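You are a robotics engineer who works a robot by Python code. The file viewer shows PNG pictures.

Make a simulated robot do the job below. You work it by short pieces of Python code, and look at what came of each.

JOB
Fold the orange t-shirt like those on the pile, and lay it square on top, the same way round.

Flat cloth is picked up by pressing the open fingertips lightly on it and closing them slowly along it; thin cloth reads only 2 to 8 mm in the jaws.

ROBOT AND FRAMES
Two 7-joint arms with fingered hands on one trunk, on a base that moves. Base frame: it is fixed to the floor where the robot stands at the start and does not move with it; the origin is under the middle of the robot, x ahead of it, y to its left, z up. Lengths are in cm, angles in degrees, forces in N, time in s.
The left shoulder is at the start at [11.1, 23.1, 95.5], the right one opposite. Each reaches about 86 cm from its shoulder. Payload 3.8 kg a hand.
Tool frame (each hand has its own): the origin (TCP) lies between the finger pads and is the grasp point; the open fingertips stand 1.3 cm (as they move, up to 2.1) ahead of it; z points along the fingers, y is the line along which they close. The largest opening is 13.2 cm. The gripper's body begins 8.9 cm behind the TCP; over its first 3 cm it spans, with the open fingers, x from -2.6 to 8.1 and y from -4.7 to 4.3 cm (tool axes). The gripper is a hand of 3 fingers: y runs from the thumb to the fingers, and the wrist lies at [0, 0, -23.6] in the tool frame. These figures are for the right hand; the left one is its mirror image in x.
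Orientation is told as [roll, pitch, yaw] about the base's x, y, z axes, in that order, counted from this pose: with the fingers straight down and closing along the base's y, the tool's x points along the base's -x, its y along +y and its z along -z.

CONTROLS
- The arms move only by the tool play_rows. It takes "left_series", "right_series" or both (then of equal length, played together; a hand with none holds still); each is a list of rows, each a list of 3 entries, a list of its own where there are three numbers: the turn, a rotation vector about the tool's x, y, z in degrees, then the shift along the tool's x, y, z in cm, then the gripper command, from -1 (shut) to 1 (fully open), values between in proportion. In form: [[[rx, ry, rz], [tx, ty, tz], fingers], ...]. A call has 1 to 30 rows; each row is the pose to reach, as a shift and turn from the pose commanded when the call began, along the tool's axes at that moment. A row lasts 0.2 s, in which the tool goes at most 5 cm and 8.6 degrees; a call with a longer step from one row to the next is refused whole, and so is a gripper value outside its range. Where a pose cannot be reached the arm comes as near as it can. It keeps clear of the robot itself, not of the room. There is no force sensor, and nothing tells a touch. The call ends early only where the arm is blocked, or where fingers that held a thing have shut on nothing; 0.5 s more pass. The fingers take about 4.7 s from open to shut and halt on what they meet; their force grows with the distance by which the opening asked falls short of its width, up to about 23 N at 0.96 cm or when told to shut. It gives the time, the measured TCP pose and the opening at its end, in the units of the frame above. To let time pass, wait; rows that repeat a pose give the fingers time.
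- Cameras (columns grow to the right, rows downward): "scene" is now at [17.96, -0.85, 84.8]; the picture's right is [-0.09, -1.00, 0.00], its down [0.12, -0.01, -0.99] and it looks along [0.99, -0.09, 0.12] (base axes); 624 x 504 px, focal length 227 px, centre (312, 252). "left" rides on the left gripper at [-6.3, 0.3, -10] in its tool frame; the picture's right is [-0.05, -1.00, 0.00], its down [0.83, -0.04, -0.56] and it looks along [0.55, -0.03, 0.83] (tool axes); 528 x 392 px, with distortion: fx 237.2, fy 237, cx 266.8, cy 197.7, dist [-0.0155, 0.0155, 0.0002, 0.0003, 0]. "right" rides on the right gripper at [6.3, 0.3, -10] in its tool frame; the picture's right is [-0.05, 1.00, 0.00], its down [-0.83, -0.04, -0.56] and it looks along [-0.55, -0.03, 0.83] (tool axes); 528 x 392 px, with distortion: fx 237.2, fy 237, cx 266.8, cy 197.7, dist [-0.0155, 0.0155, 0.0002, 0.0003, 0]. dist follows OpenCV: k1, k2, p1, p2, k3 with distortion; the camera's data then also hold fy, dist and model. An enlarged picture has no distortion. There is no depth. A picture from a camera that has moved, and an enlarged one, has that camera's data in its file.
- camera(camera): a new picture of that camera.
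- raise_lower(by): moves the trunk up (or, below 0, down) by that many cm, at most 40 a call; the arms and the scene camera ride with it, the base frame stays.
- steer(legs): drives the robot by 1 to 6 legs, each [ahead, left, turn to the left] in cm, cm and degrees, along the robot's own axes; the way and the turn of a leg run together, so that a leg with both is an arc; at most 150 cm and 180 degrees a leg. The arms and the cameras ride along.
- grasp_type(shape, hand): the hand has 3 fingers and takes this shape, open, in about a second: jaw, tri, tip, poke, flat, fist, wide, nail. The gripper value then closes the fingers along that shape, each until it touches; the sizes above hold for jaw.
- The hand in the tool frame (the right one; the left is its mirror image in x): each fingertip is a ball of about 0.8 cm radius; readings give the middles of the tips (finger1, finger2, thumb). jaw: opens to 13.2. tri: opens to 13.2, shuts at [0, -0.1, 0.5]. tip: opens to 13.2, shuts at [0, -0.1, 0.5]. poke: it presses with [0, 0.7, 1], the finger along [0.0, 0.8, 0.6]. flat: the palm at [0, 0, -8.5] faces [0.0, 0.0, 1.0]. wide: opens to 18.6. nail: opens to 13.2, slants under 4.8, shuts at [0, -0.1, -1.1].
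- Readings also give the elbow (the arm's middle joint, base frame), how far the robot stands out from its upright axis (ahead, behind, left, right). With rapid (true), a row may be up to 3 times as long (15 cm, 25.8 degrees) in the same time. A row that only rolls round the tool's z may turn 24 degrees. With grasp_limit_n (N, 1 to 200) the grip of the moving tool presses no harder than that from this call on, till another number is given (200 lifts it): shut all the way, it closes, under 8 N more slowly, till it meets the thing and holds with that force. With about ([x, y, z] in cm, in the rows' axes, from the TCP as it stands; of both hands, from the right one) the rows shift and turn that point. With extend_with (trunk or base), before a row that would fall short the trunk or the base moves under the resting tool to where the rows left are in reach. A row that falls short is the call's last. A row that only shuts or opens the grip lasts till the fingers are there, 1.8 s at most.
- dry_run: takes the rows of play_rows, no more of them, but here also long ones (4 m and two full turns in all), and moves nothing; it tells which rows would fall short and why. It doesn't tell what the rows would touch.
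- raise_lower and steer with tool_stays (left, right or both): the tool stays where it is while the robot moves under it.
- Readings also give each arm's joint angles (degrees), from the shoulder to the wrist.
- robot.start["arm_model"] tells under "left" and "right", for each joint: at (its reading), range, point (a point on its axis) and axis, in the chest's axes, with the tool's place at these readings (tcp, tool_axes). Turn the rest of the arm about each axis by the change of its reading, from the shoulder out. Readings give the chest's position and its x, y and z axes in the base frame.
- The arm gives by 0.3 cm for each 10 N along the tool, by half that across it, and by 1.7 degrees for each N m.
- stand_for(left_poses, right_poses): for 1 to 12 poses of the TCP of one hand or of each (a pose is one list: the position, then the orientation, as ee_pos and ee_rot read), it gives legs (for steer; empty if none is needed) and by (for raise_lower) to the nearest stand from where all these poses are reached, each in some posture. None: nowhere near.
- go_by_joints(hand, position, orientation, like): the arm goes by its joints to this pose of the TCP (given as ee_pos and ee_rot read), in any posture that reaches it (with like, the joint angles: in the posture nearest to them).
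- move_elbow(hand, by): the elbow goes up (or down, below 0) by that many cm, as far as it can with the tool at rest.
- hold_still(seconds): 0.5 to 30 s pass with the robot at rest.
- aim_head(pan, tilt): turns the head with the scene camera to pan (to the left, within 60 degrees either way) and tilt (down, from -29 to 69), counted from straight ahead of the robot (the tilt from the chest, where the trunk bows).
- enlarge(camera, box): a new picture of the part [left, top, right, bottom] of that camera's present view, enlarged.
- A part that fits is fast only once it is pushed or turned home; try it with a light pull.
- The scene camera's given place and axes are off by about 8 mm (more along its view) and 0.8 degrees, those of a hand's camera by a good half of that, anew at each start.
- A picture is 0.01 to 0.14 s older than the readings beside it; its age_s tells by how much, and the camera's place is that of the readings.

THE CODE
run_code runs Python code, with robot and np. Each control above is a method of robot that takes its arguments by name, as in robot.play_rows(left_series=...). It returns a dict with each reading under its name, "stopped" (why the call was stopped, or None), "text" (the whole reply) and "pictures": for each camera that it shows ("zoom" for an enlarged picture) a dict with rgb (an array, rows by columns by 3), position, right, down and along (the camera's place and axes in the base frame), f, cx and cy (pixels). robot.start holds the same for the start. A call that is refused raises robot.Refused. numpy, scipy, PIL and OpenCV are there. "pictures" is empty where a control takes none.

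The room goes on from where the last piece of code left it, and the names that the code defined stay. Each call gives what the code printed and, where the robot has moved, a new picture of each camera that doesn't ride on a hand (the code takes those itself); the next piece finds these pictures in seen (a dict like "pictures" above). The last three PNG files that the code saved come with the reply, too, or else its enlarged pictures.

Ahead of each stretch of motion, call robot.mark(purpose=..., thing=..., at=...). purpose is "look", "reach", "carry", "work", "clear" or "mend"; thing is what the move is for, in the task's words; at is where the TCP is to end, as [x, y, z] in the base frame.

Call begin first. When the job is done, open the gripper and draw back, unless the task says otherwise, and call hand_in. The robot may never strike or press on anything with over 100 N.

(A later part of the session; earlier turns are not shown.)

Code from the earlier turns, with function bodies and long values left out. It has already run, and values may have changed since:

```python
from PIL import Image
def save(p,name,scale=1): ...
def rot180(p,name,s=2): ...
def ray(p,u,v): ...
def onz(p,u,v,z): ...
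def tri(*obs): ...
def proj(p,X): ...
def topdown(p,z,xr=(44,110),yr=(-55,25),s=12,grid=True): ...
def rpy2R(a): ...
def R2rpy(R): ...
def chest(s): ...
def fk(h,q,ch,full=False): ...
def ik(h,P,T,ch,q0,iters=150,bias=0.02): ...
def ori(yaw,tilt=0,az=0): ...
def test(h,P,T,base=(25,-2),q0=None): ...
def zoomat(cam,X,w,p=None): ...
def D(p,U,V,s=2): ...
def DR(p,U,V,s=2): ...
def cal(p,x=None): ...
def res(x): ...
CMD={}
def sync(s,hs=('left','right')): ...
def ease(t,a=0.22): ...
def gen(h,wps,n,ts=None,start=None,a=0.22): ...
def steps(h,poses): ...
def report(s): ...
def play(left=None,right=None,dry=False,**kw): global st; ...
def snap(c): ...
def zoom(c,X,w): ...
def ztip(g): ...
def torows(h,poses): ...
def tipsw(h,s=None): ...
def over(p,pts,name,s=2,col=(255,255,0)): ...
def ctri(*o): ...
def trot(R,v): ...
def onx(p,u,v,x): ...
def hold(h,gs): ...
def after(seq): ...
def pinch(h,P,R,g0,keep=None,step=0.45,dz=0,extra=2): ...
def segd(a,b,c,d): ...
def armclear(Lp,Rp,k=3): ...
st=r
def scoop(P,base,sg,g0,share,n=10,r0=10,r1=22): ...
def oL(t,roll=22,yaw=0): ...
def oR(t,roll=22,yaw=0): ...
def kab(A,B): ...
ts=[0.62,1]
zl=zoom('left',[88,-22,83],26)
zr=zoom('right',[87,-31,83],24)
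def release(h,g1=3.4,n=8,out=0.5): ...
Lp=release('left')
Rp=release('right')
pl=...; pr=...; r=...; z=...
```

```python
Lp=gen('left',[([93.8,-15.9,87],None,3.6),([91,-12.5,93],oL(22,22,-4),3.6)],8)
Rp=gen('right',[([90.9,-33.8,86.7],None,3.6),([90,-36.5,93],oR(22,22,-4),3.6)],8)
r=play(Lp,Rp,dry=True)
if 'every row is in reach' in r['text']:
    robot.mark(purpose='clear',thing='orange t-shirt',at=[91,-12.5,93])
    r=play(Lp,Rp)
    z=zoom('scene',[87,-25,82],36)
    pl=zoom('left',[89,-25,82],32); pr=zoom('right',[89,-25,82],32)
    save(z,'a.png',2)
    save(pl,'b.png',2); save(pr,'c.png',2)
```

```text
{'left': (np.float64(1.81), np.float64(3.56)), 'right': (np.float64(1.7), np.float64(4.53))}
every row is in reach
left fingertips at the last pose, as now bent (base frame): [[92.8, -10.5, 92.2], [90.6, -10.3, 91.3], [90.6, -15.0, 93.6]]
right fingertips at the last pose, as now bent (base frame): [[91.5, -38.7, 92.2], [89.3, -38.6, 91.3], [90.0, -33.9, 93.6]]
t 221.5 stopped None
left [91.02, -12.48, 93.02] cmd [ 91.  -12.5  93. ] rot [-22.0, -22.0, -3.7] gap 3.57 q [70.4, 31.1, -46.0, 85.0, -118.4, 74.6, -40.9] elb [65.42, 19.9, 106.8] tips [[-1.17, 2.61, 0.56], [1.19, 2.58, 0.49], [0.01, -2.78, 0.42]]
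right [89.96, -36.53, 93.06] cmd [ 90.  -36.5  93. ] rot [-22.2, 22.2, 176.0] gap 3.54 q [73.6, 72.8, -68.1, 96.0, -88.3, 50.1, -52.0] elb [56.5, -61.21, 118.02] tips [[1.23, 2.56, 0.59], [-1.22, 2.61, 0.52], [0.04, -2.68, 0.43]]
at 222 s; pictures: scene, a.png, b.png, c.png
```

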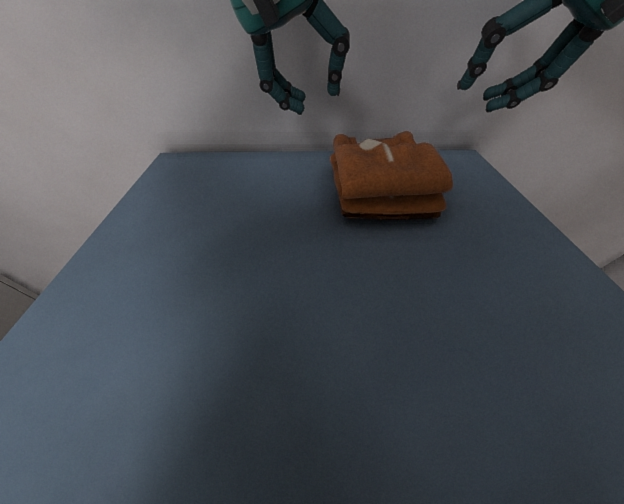

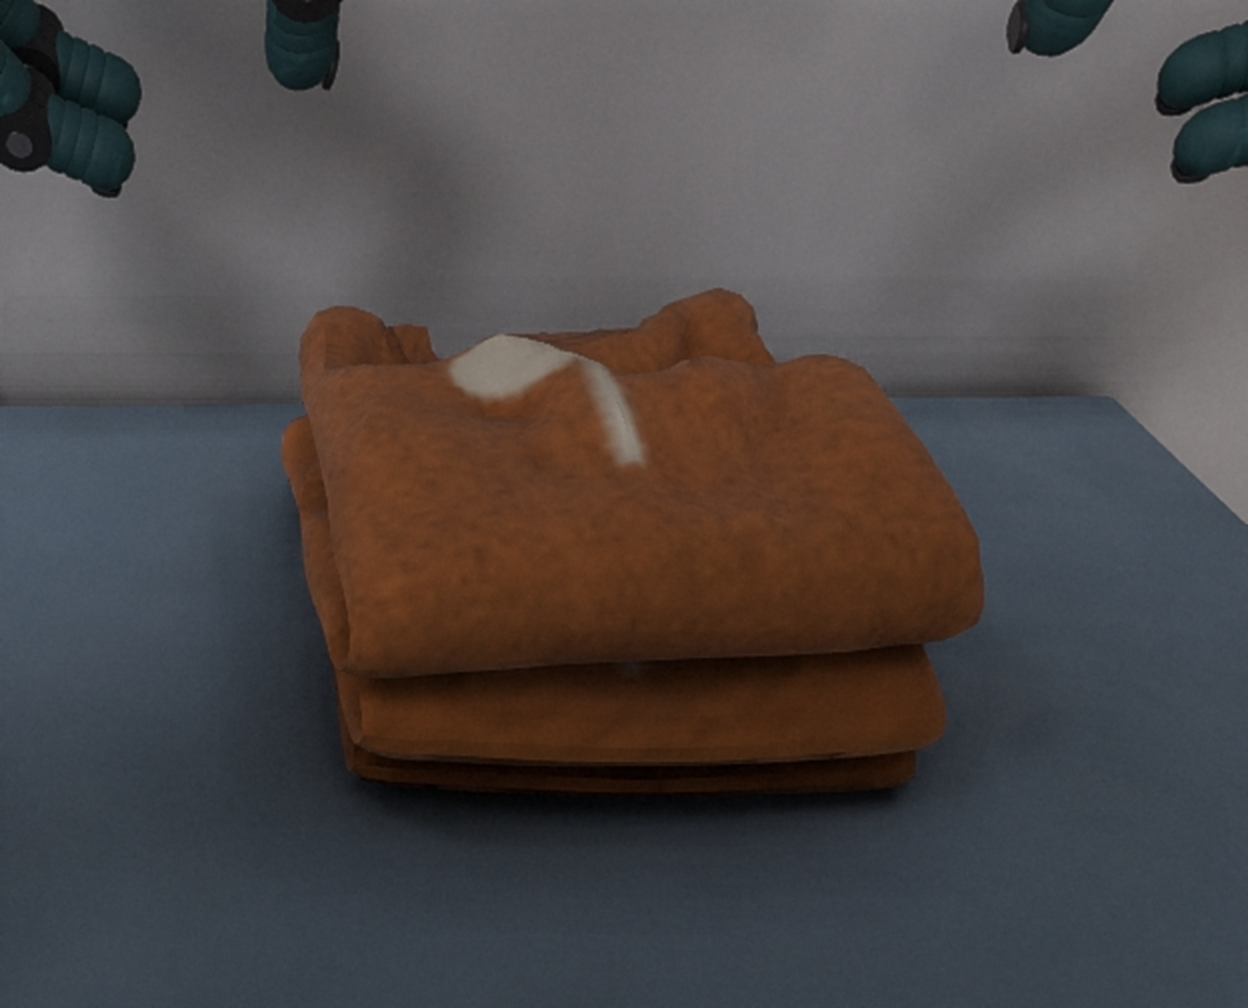

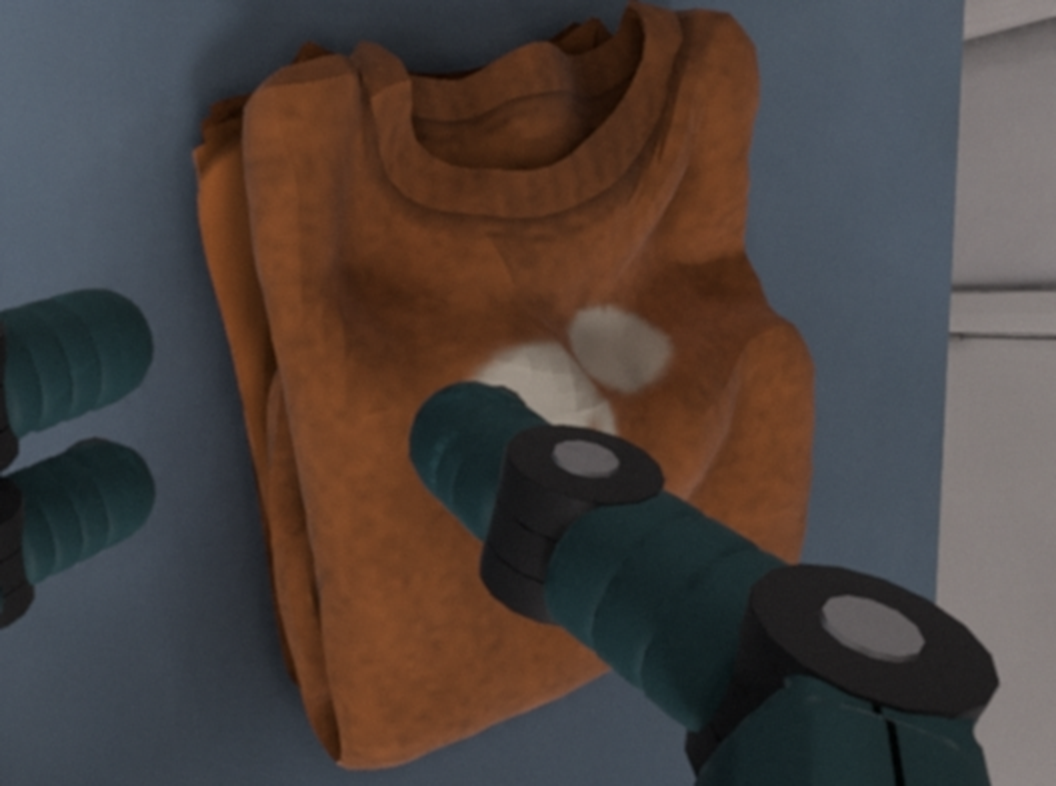

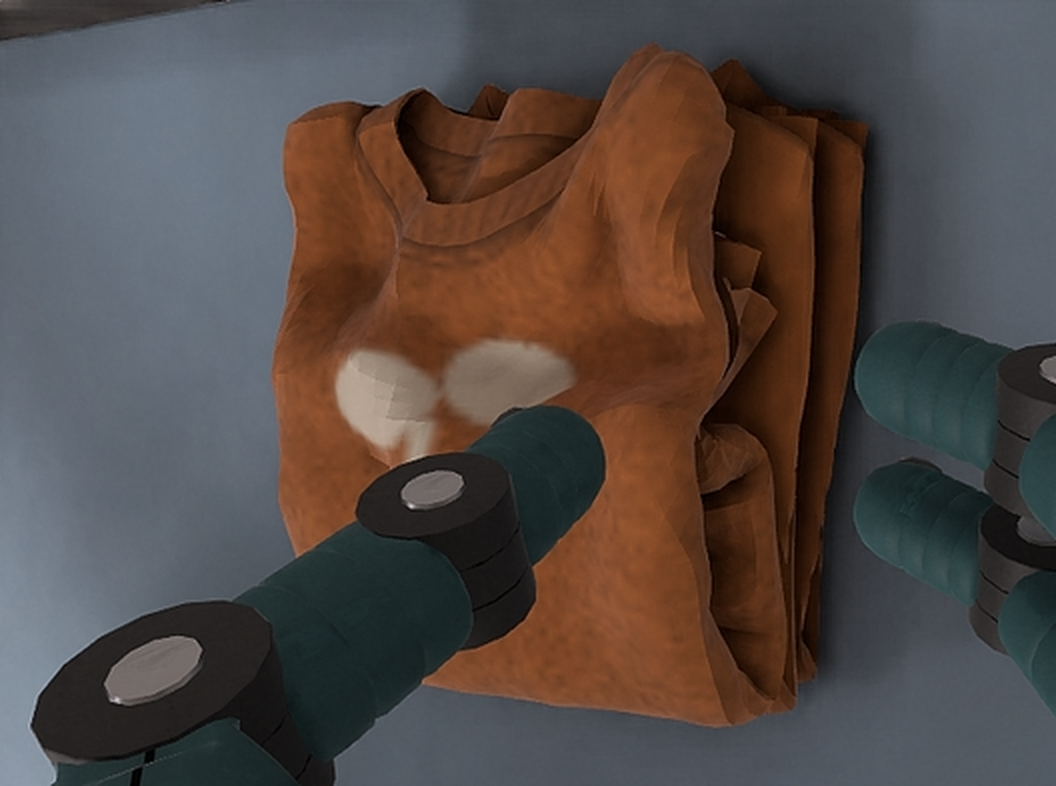

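```python
print('fold L',ctri(D(z,350,668),D(pl,342,762)))
print('fold R low',ctri(D(z,978,618),D(pr,780,712)))
print('fold R up',ctri(D(z,972,545),D(pr,728,724)))
print('colL',ctri(D(pl,362,44),D(pr,422,90))); print('colR',ctri(D(pl,632,3),D(pr,650,45)))
print('shL',ctri(D(pl,255,92),D(pr,290,125))); print('shR',ctri(D(pl,745,30),D(pr,700,70)), ctri(D(z,725,290),D(pr,680,70)))
print('leafR c',ctri(D(pl,620,348),D(pr,508,378)))
print('leafR tip',ctri(D(pl,672,350),D(pr,574,375)))
print('leaf join',ctri(D(pl,580,365),D(pr,441,392)))
print('leafL',ctri(D(z,505,355),D(pr,375,390)))
print('collar front',ctri(D(pl,500,170),D(pr,450,203)))
print('hump R',ctri(D(z,825,356),D(pl,790,330)),ctri(D(pr,670,410),D(pl,790,330)))
tl=topdown(cal(pl),83,(74,104),(-40,-10),26); tr=topdown(cal(pr),83,(74,104),(-40,-10),26)
Image.fromarray(np.hstack([tl,tr])).save('a.png')
```

```text
fold L (array([ 79.57, -16.82,  82.55]), [0.18, 0.18])
fold R low (array([ 81.42, -33.73,  82.48]), [0.48, 0.48])
fold R up (array([ 81.77, -32.85,  84.36]), [0.51, 0.51])
colL (array([ 98.79, -21.15,  81.05]), [0.25, 0.25])
colR (array([ 99.23, -29.49,  81.95]), [0.18, 0.18])
shL (array([ 97.58, -17.31,  82.55]), [0.21, 0.21])
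shR (array([ 97.97, -31.78,  83.75]), [0.11, 0.11]) (array([ 98.04, -31.03,  83.94]), [0.33, 0.33])
leafR c (array([ 90.15, -26.44,  84.21]), [0.05, 0.05])
leafR tip (array([ 90.04, -28.41,  84.09]), [0.35, 0.35])
leaf join (array([ 89.85, -24.62,  84.73]), [0.11, 0.11])
leafL (array([ 89.89, -22.1 ,  85.23]), [0.52, 0.52])
collar front (array([ 95.11, -23.76,  83.07]), [0.17, 0.17])
hump R (array([ 89.85, -30.88,  85.73]), [0.14, 0.14]) (array([ 89.76, -31.8 ,  85.15]), [0.05, 0.05])
at 222 s; pictures: a.png
```

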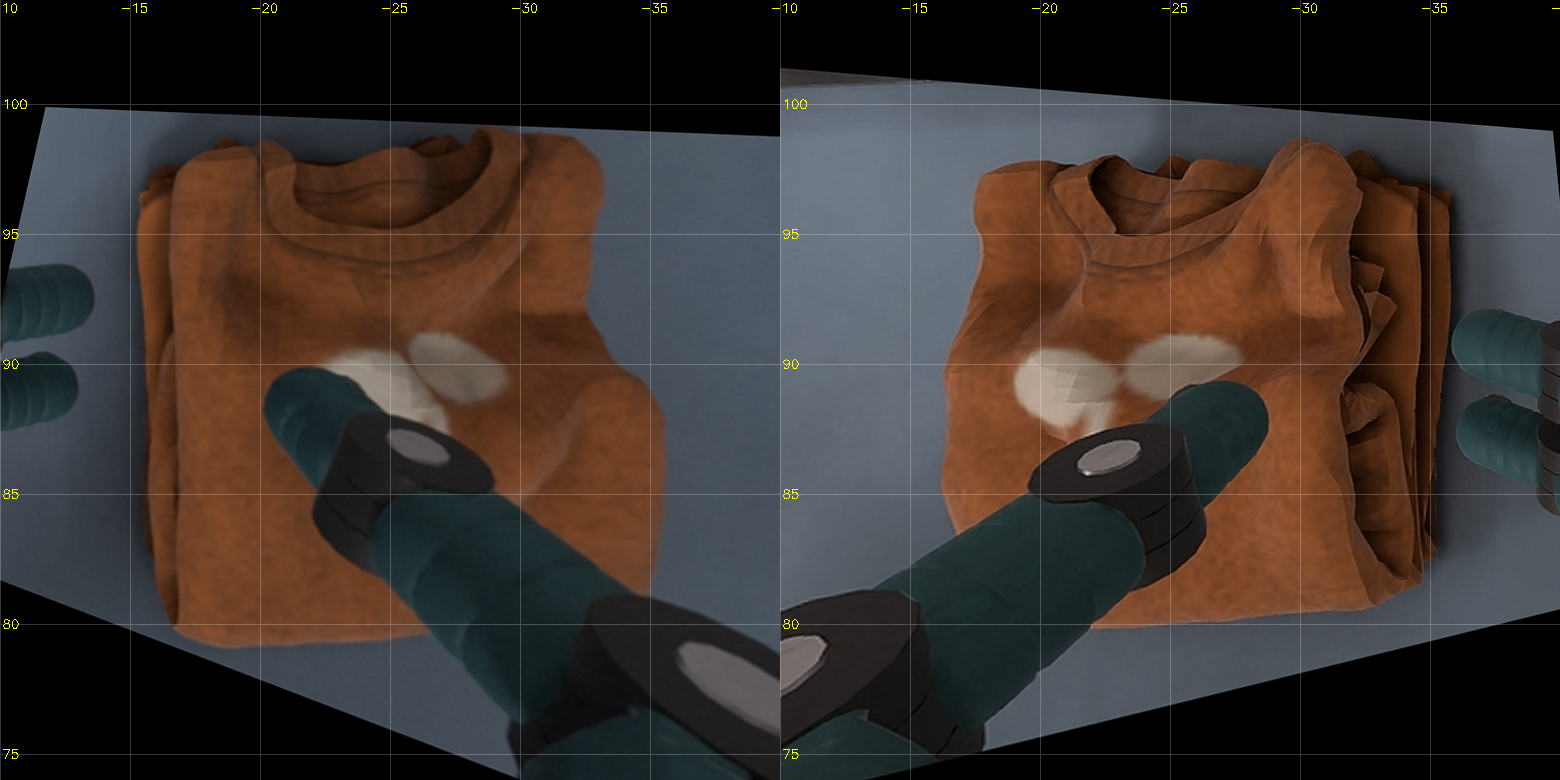

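```python
a=zoom('right',[88,-32.5,83],17); b=zoom('left',[88,-17,82.5],20)
save(a,'a.png',2); save(b,'b.png',2)
c=zoom('scene',[84,-25,82.5],22); 
im=np.clip((np.asarray(c['rgb'])/255.)**0.7*300,0,255).astype(np.uint8); Image.fromarray(im).resize((1248,1008),Image.LANCZOS).save('c.png')
print(cal(a)['position'],cal(b)['position'])
```

```text
[ 92.40988994 -40.89290223 104.07061628] [ 93.58575519  -8.722022   103.71837931]
at 222 s; pictures: a.png, b.png, c.png
```

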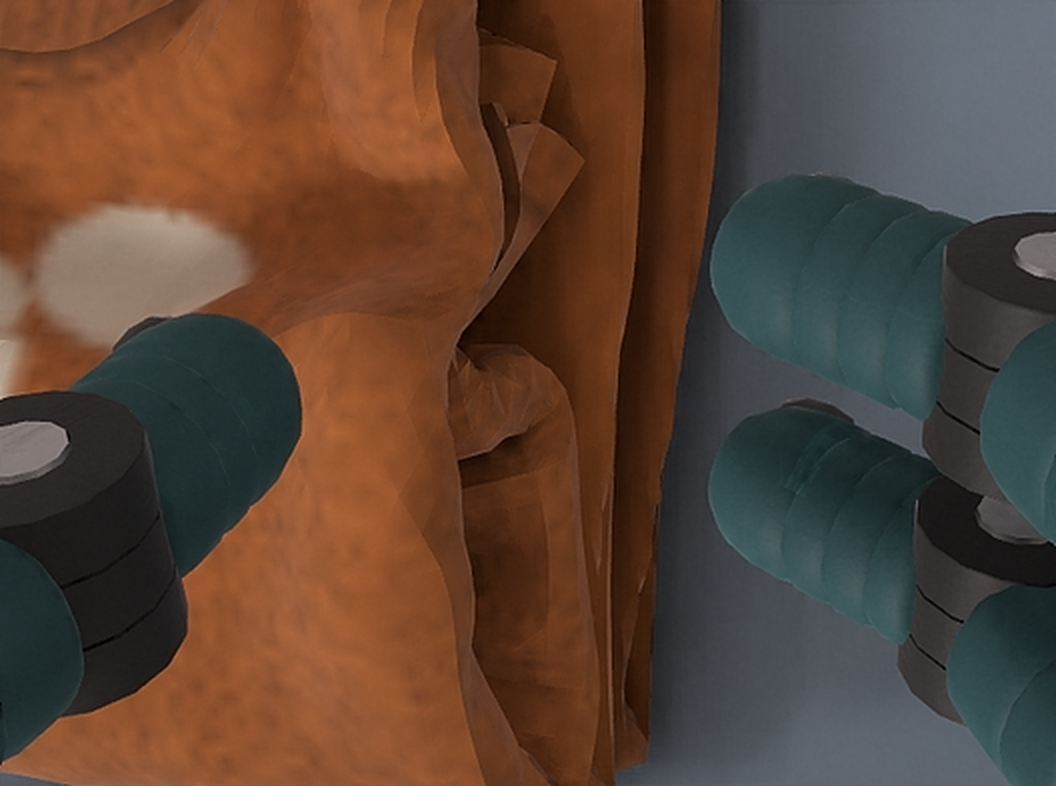

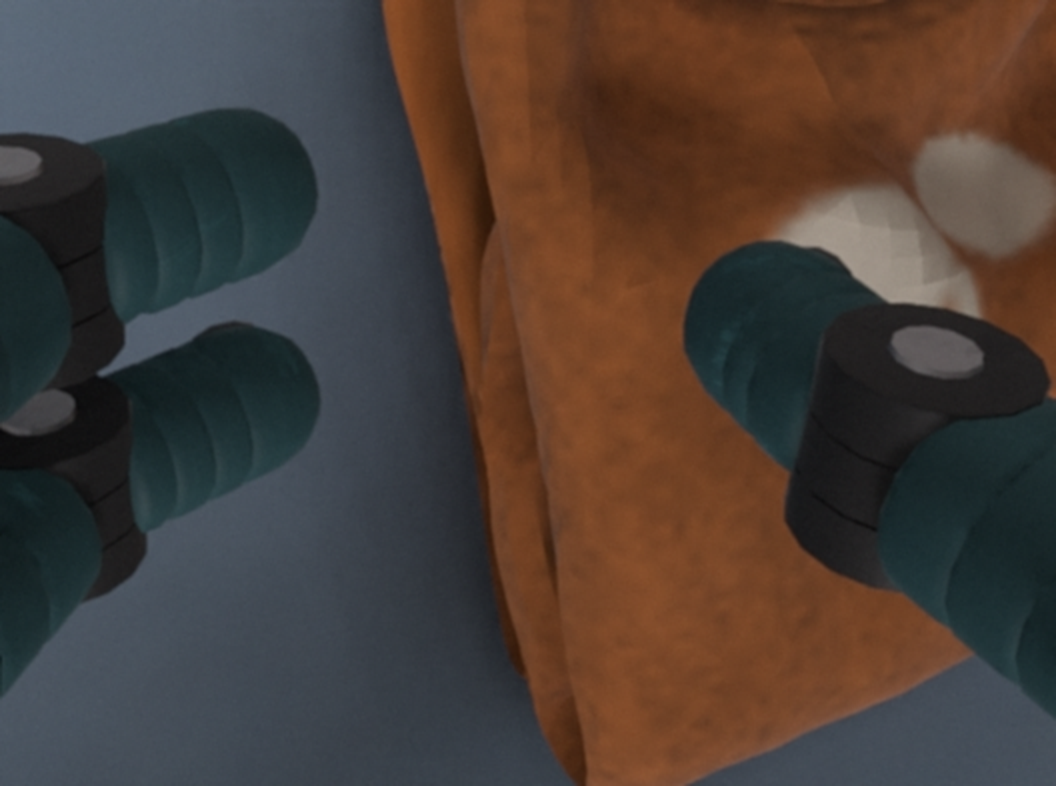

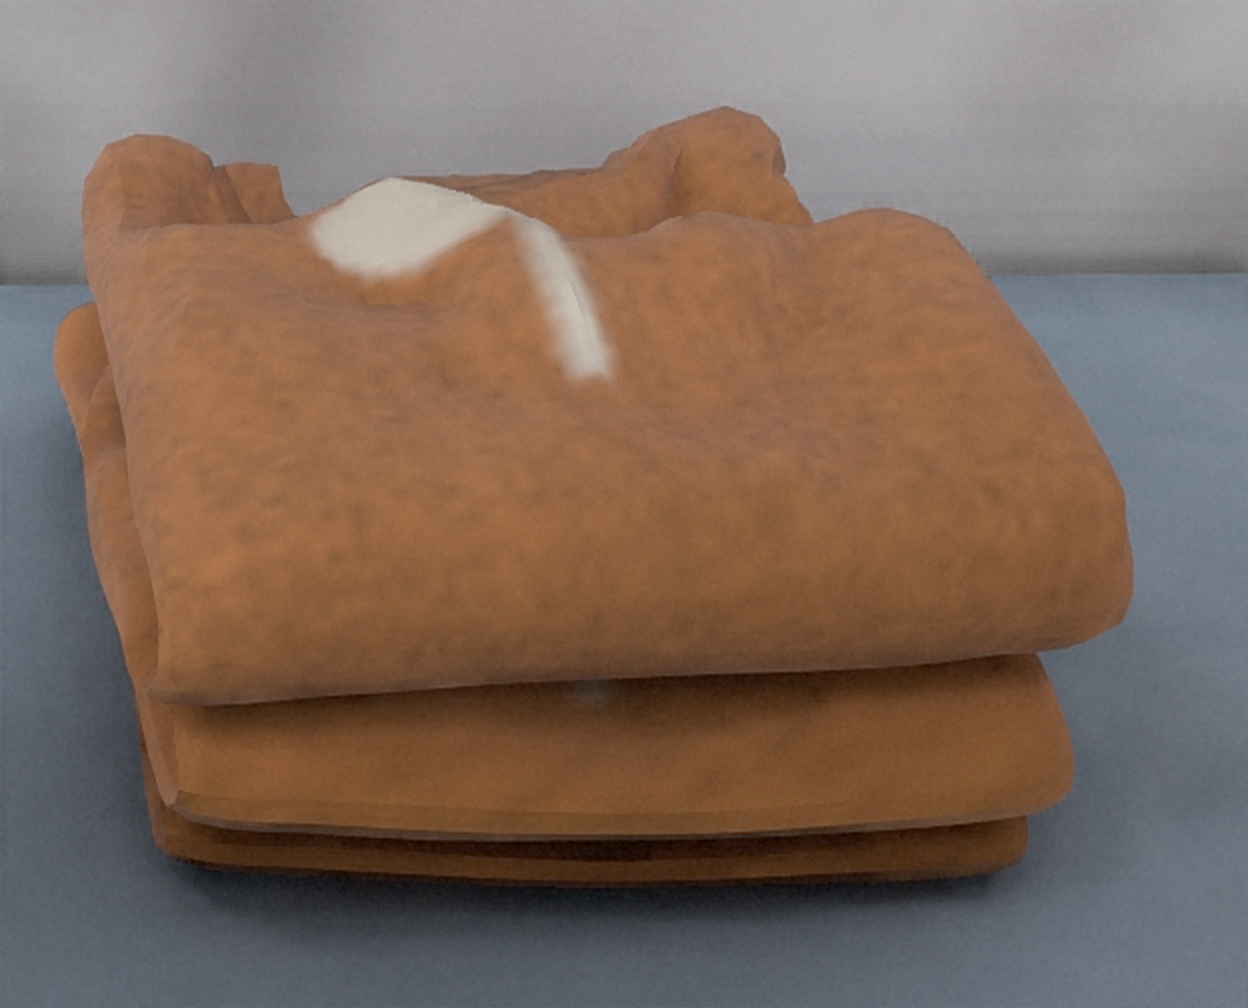

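```python
zh=zoom('scene',[89,-38,96],24); save(zh,'a.png',2)
zh2=zoom('scene',[90,-11,96],24); save(zh2,'b.png',2)
```

```text
at 222 s; pictures: a.png, b.png
```

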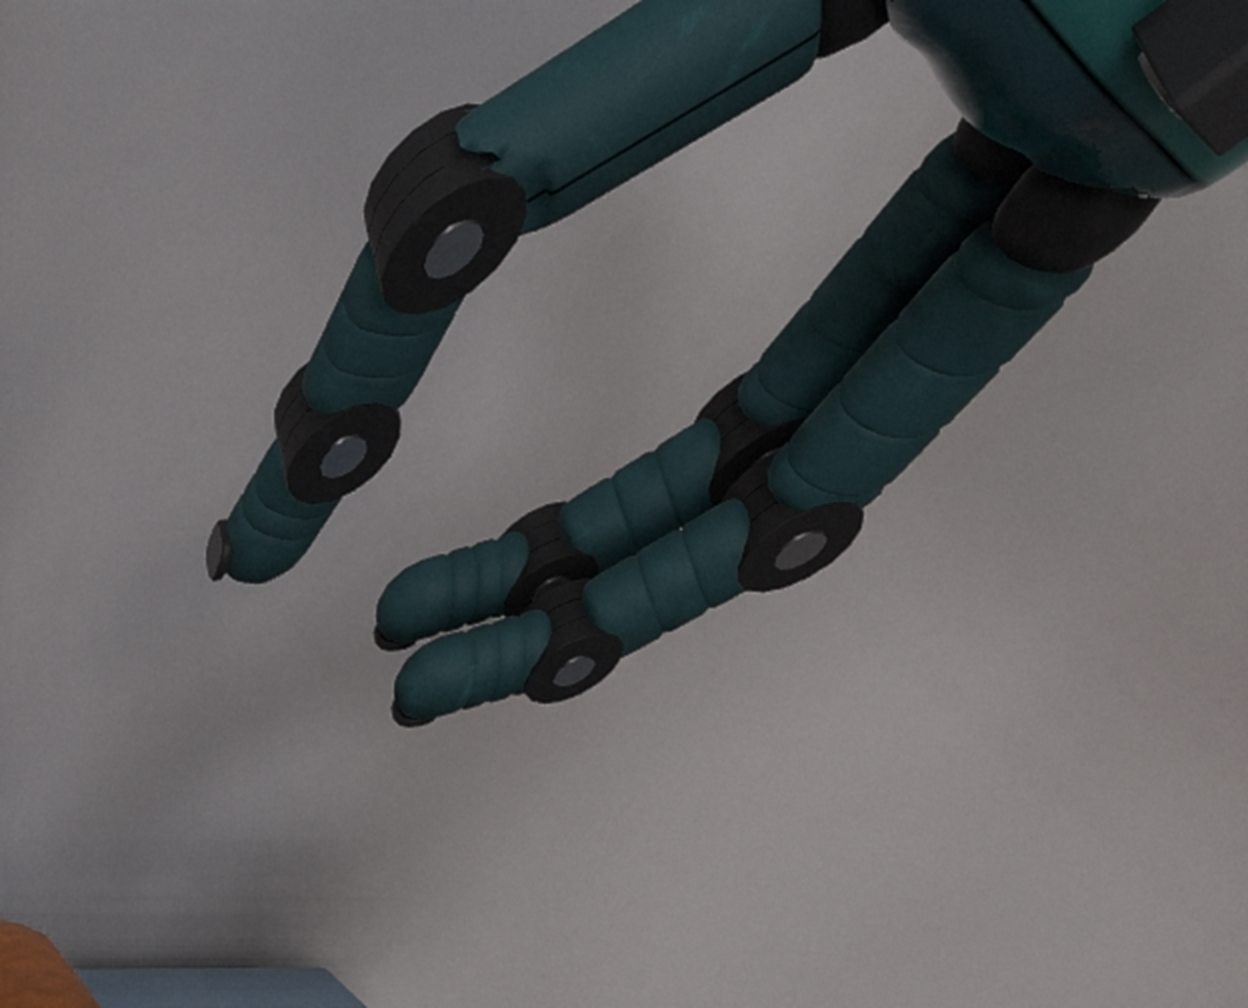

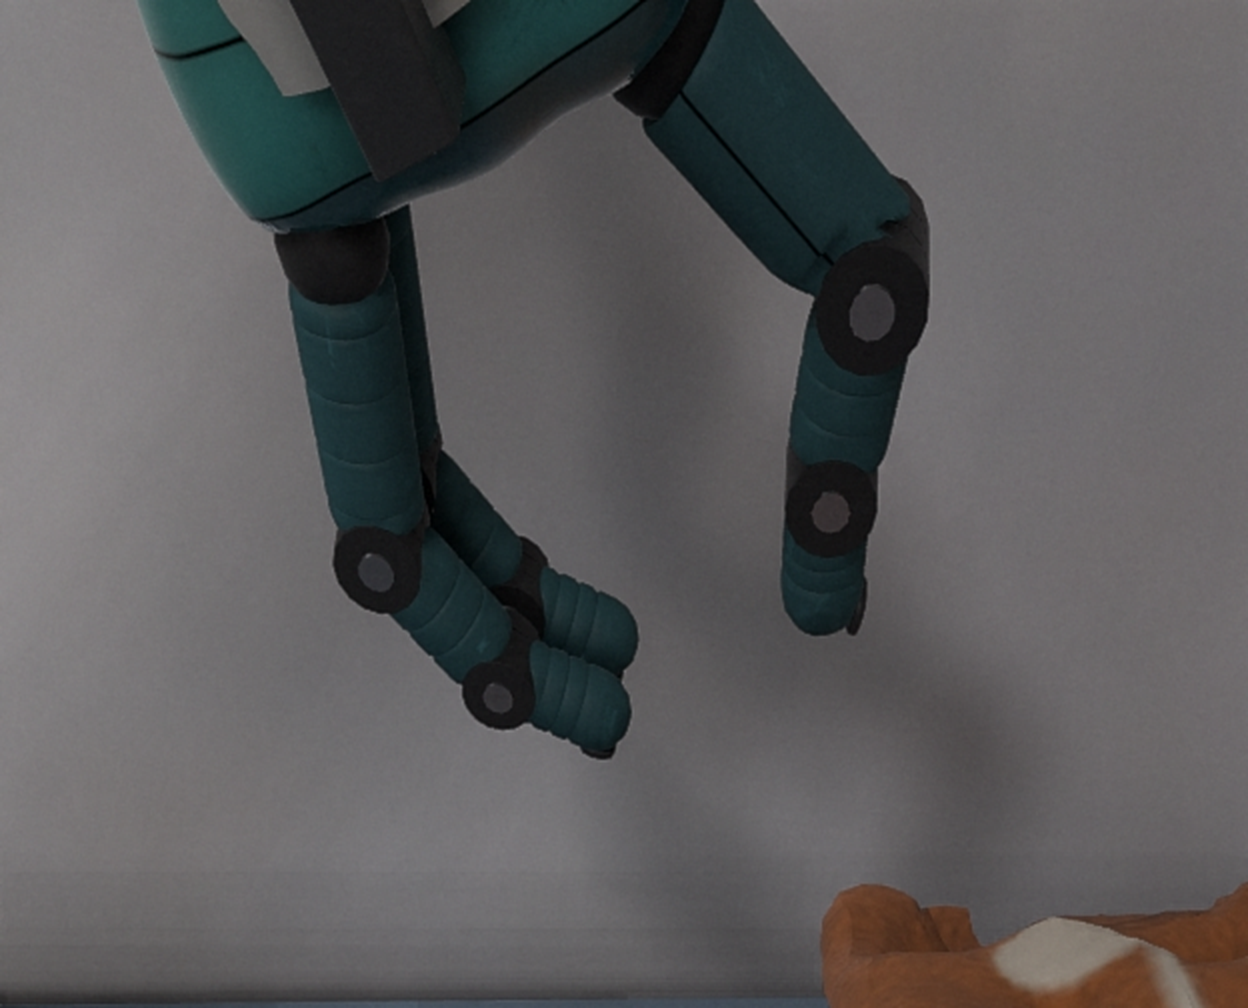

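```python
def intool(p,h,U,V,xt):
    P=np.array(st[h+'_ee_pos']); R=rpy2R(st[h+'_ee_rot']); o,d=ray(cal(p),U/2-.25,V/2-.25)
    o=R.T@(o-P); d=R.T@d; return (o+d*(xt-o[0])/d[0]).round(2)
print('R',intool(zh,'right',436,682,-1.2),intool(zh,'right',573,670,-2.0),intool(zh,'right',800,550,-2.1),intool(zh,'right',343,457,-.9),intool(zh,'right',453,250,-1.1))
print('L',intool(zh2,'left',592,712,1.2),intool(zh2,'left',497,696,2.0),intool(zh2,'left',374,572,2.1),intool(zh2,'left',830,511,.9),intool(zh2,'left',871,312,1.1))
```

```text
R [-1.2   2.23  0.89] [-2.    3.72 -0.76] [-2.1   4.72 -4.03] [-0.9  -3.89 -1.34] [-1.1  -5.61 -4.37]
L [1.2  2.85 1.5 ] [ 2.    4.3  -0.15] [ 2.1   5.24 -3.47] [ 0.9  -3.43 -0.53] [ 1.1  -5.18 -3.6 ]
at 222 s; pictures: none, as the robot has not moved
```

```python
PL=oL(4,53,0); PR=oR(4,53,0)
ts=[0.55,1]
Lp=gen('left',[([88.6,-22.4,90.2],PL,1.6),([88.6,-22.9,85.8],PL,1.6)],15,ts=ts)
Rp=gen('right',[([88.3,-28.9,90.0],PR,1.6),([88.3,-28.4,85.4],PR,1.6)],15,ts=ts)
r=play(Lp,Rp,dry=True); armclear(Lp,Rp,4)
for h,ps in (('left',Lp),('right',Rp)):
    print([ (round((P+R@np.array([0,3.1,-.9]))[1],1),round((P+R@np.array([0,3.1,-.9]))[2]-.85,1)) for P,R,g in ps])
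```

```text
{'left': (np.float64(2.12), np.float64(6.34)), 'right': (np.float64(1.63), np.float64(6.62))}
every row is in reach
left fingertips at the last pose, as now bent (base frame): [[90.0, -21.7, 83.5], [87.6, -21.7, 83.4], [88.5, -24.8, 87.7]]
right fingertips at the last pose, as now bent (base frame): [[89.7, -29.6, 83.1], [87.3, -29.6, 83.0], [88.2, -26.5, 87.3]]
0 29.6 0.0 0.0 [ 66.  20. 108.] [ 84.  -3. 113.] [ 57. -61. 118.] [ 81. -45. 113.]
4 22.2 0.0 0.0 [ 66.  18. 106.] [ 86.  -4. 109.] [ 58. -59. 114.] [ 85. -46. 109.]
8 19.2 0.0 0.0 [ 64.  15. 103.] [ 88.  -3. 103.] [ 60. -56. 109.] [ 88. -48. 103.]
12 18.3 0.0 0.0 [ 64.  15. 102.] [ 88.  -4. 101.] [ 60. -56. 108.] [ 87. -47. 100.]
14 18.3 0.0 0.0 [ 64.  15. 102.] [ 88.  -4. 100.] [ 60. -56. 107.] [ 87. -47. 100.]
[(np.float64(-9.7), np.float64(91.8)), (np.float64(-10.7), np.float64(91.5)), (np.float64(-12.5), np.float64(91.1)), (np.float64(-14.6), np.float64(90.4)), (np.float64(-16.5), np.float64(89.7)), (np.float64(-18.0), np.float64(88.9)), (np.float64(-19.2), np.float64(88.2)), (np.float64(-19.8), np.float64(87.5)), (np.float64(-20.0), np.float64(86.8)), (np.float64(-20.2), np.float64(86.0)), (np.float64(-20.2), np.float64(85.2)), (np.float64(-20.3), np.float64(84.3)), (np.float64(-20.3), np.float64(83.6)), (np.float64(-20.3), np.float64(83.2)), (np.float64(-20.3), np.float64(83.0))]
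[(np.float64(-39.4), np.float64(91.8)), (np.float64(-38.6), np.float64(91.5)), (np.float64(-37.3), np.float64(91.0)), (np.float64(-35.7), np.float64(90.3)), (np.float64(-34.2), np.float64(89.6)), (np.float64(-32.9), np.float64(88.8)), (np.float64(-32.0), np.float64(88.0)), (np.float64(-31.5), np.float64(87.3)), (np.float64(-31.3), np.float64(86.5)), (np.float64(-31.1), np.float64(85.8)), (np.float64(-31.1), np.float64(84.9)), (np.float64(-31.0), np.float64(84.0)), (np.float64(-31.0), np.float64(83.2)), (np.float64(-31.0), np.float64(82.8)), (np.float64(-31.0), np.float64(82.6))]
at 222 s; pictures: scene
```

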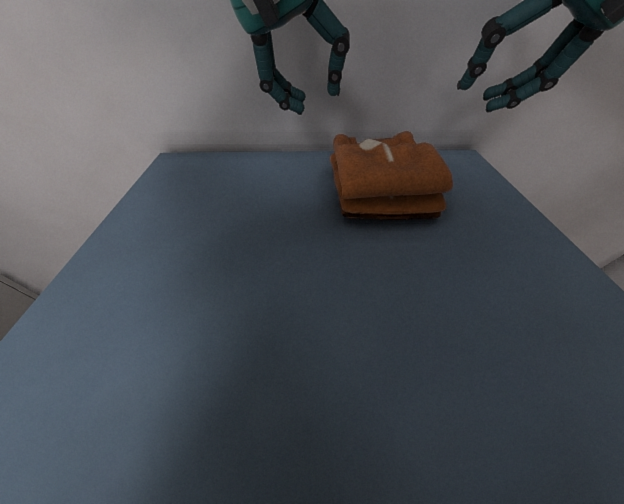

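```python
robot.mark(purpose='work',thing='orange t-shirt',at=[88.6,-22.9,85.8])
r=play(Lp,Rp)
zp=zoom('scene',[87,-25,83],32); save(zp,'a.png',2)
save(snap('right'),'b.png',2); save(snap('left'),'c.png',2)
```

```text
t 225.0 stopped None
left [88.6, -22.95, 85.81] cmd [ 88.6 -22.9  85.8] rot [-53.2, -3.7, -0.1] gap 1.62 q [62.0, 14.7, -36.7, 58.4, -94.3, 61.3, -64.3] elb [63.01, 12.81, 100.08] tips [[-1.23, 1.62, 0.43], [1.26, 1.49, 0.56], [-0.03, -1.64, 0.44]]
right [88.27, -28.39, 85.42] cmd [ 88.3 -28.4  85.4] rot [-53.2, 3.7, 179.9] gap 1.65 q [59.5, 51.9, -55.4, 64.4, -51.6, 63.0, -90.1] elb [59.52, -55.39, 106.78] tips [[1.25, 1.59, 0.52], [-1.15, 1.58, 0.51], [0.04, -1.58, 0.4]]
at 225 s; pictures: scene, a.png, b.png, c.png
```

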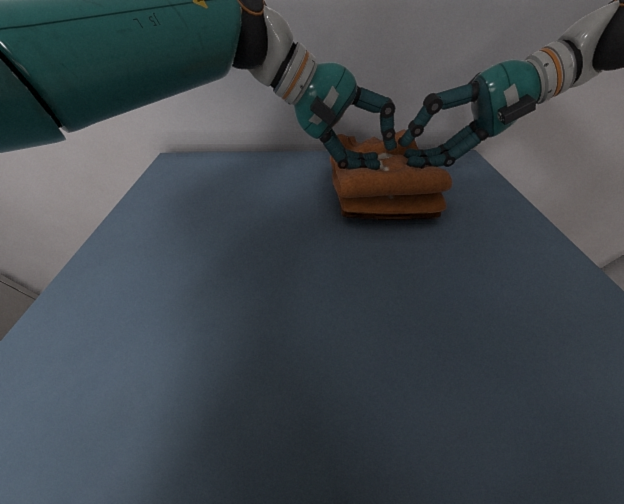

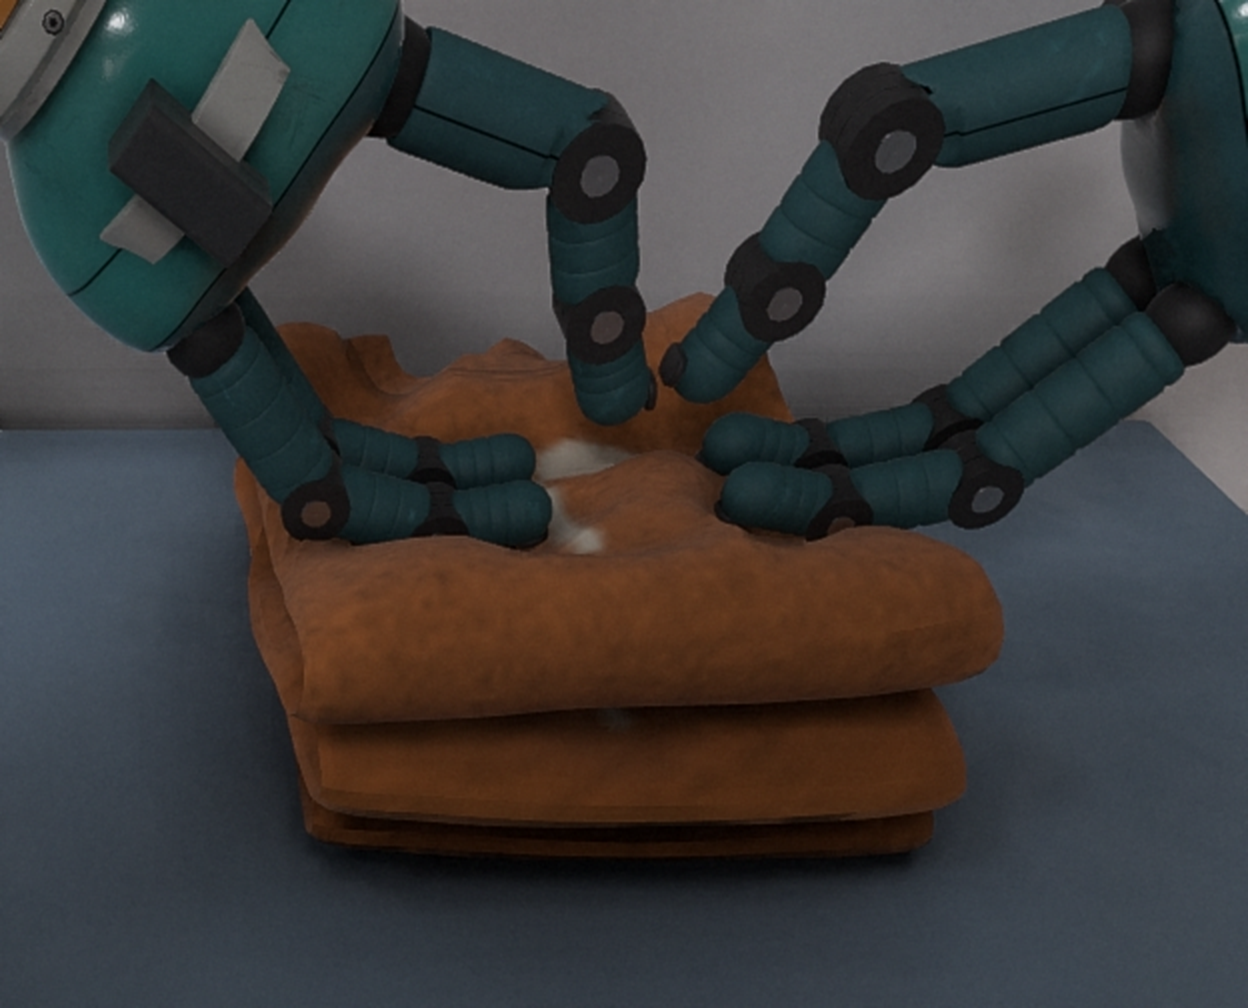

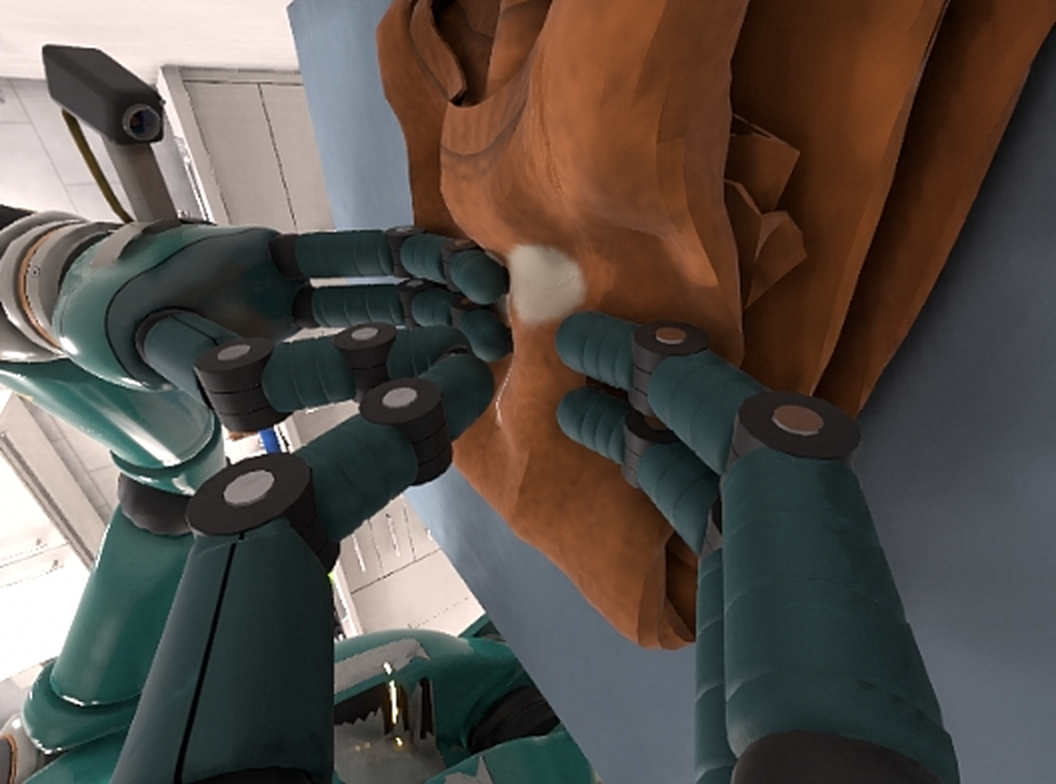

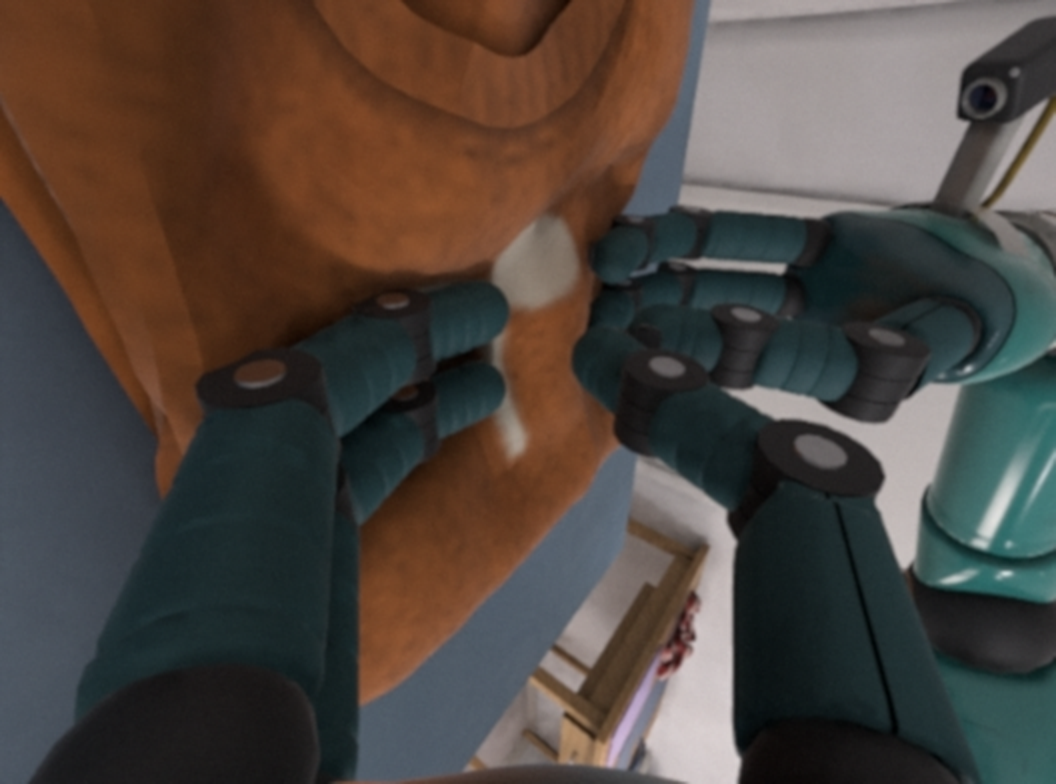

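```python
ts=[0.55,1]
Lp=gen('left',[([88.2,-22.8,89.2],None,1.6),([85,-22.6,90.8],None,1.6)],6,ts=ts)
Rp=gen('right',[([87.9,-28.5,88.8],None,1.6),([85,-28.7,90.4],None,1.6)],6,ts=ts)
robot.mark(purpose='work',thing='orange t-shirt',at=[85,-22.6,90.8])
r=play(Lp,Rp)
z2=zoom('scene',[87,-25,82],36); save(z2,'a.png',2)
pl=snap('left'); pr=snap('right')
save(pr,'b.png',2); save(pl,'c.png',2)
```

```text
t 226.9 stopped None
left [85.01, -22.59, 90.81] cmd [ 85.  -22.6  90.8] rot [-53.0, -3.9, 0.0] gap 1.59 q [59.4, 20.2, -36.8, 77.3, -98.9, 63.7, -49.3] elb [62.39, 16.19, 99.69] tips [[-1.23, 1.62, 0.43], [1.31, 1.56, 0.64], [-0.03, -1.64, 0.44]]
right [85.01, -28.71, 90.41] cmd [ 85.  -28.7  90.4] rot [-53.3, 3.7, 179.7] gap 1.65 q [58.0, 61.5, -53.7, 80.7, -51.5, 59.6, -81.4] elb [56.89, -59.31, 109.51] tips [[1.25, 1.59, 0.52], [-1.18, 1.61, 0.61], [0.04, -1.58, 0.4]]
at 227 s; pictures: scene, a.png, b.png, c.png
```

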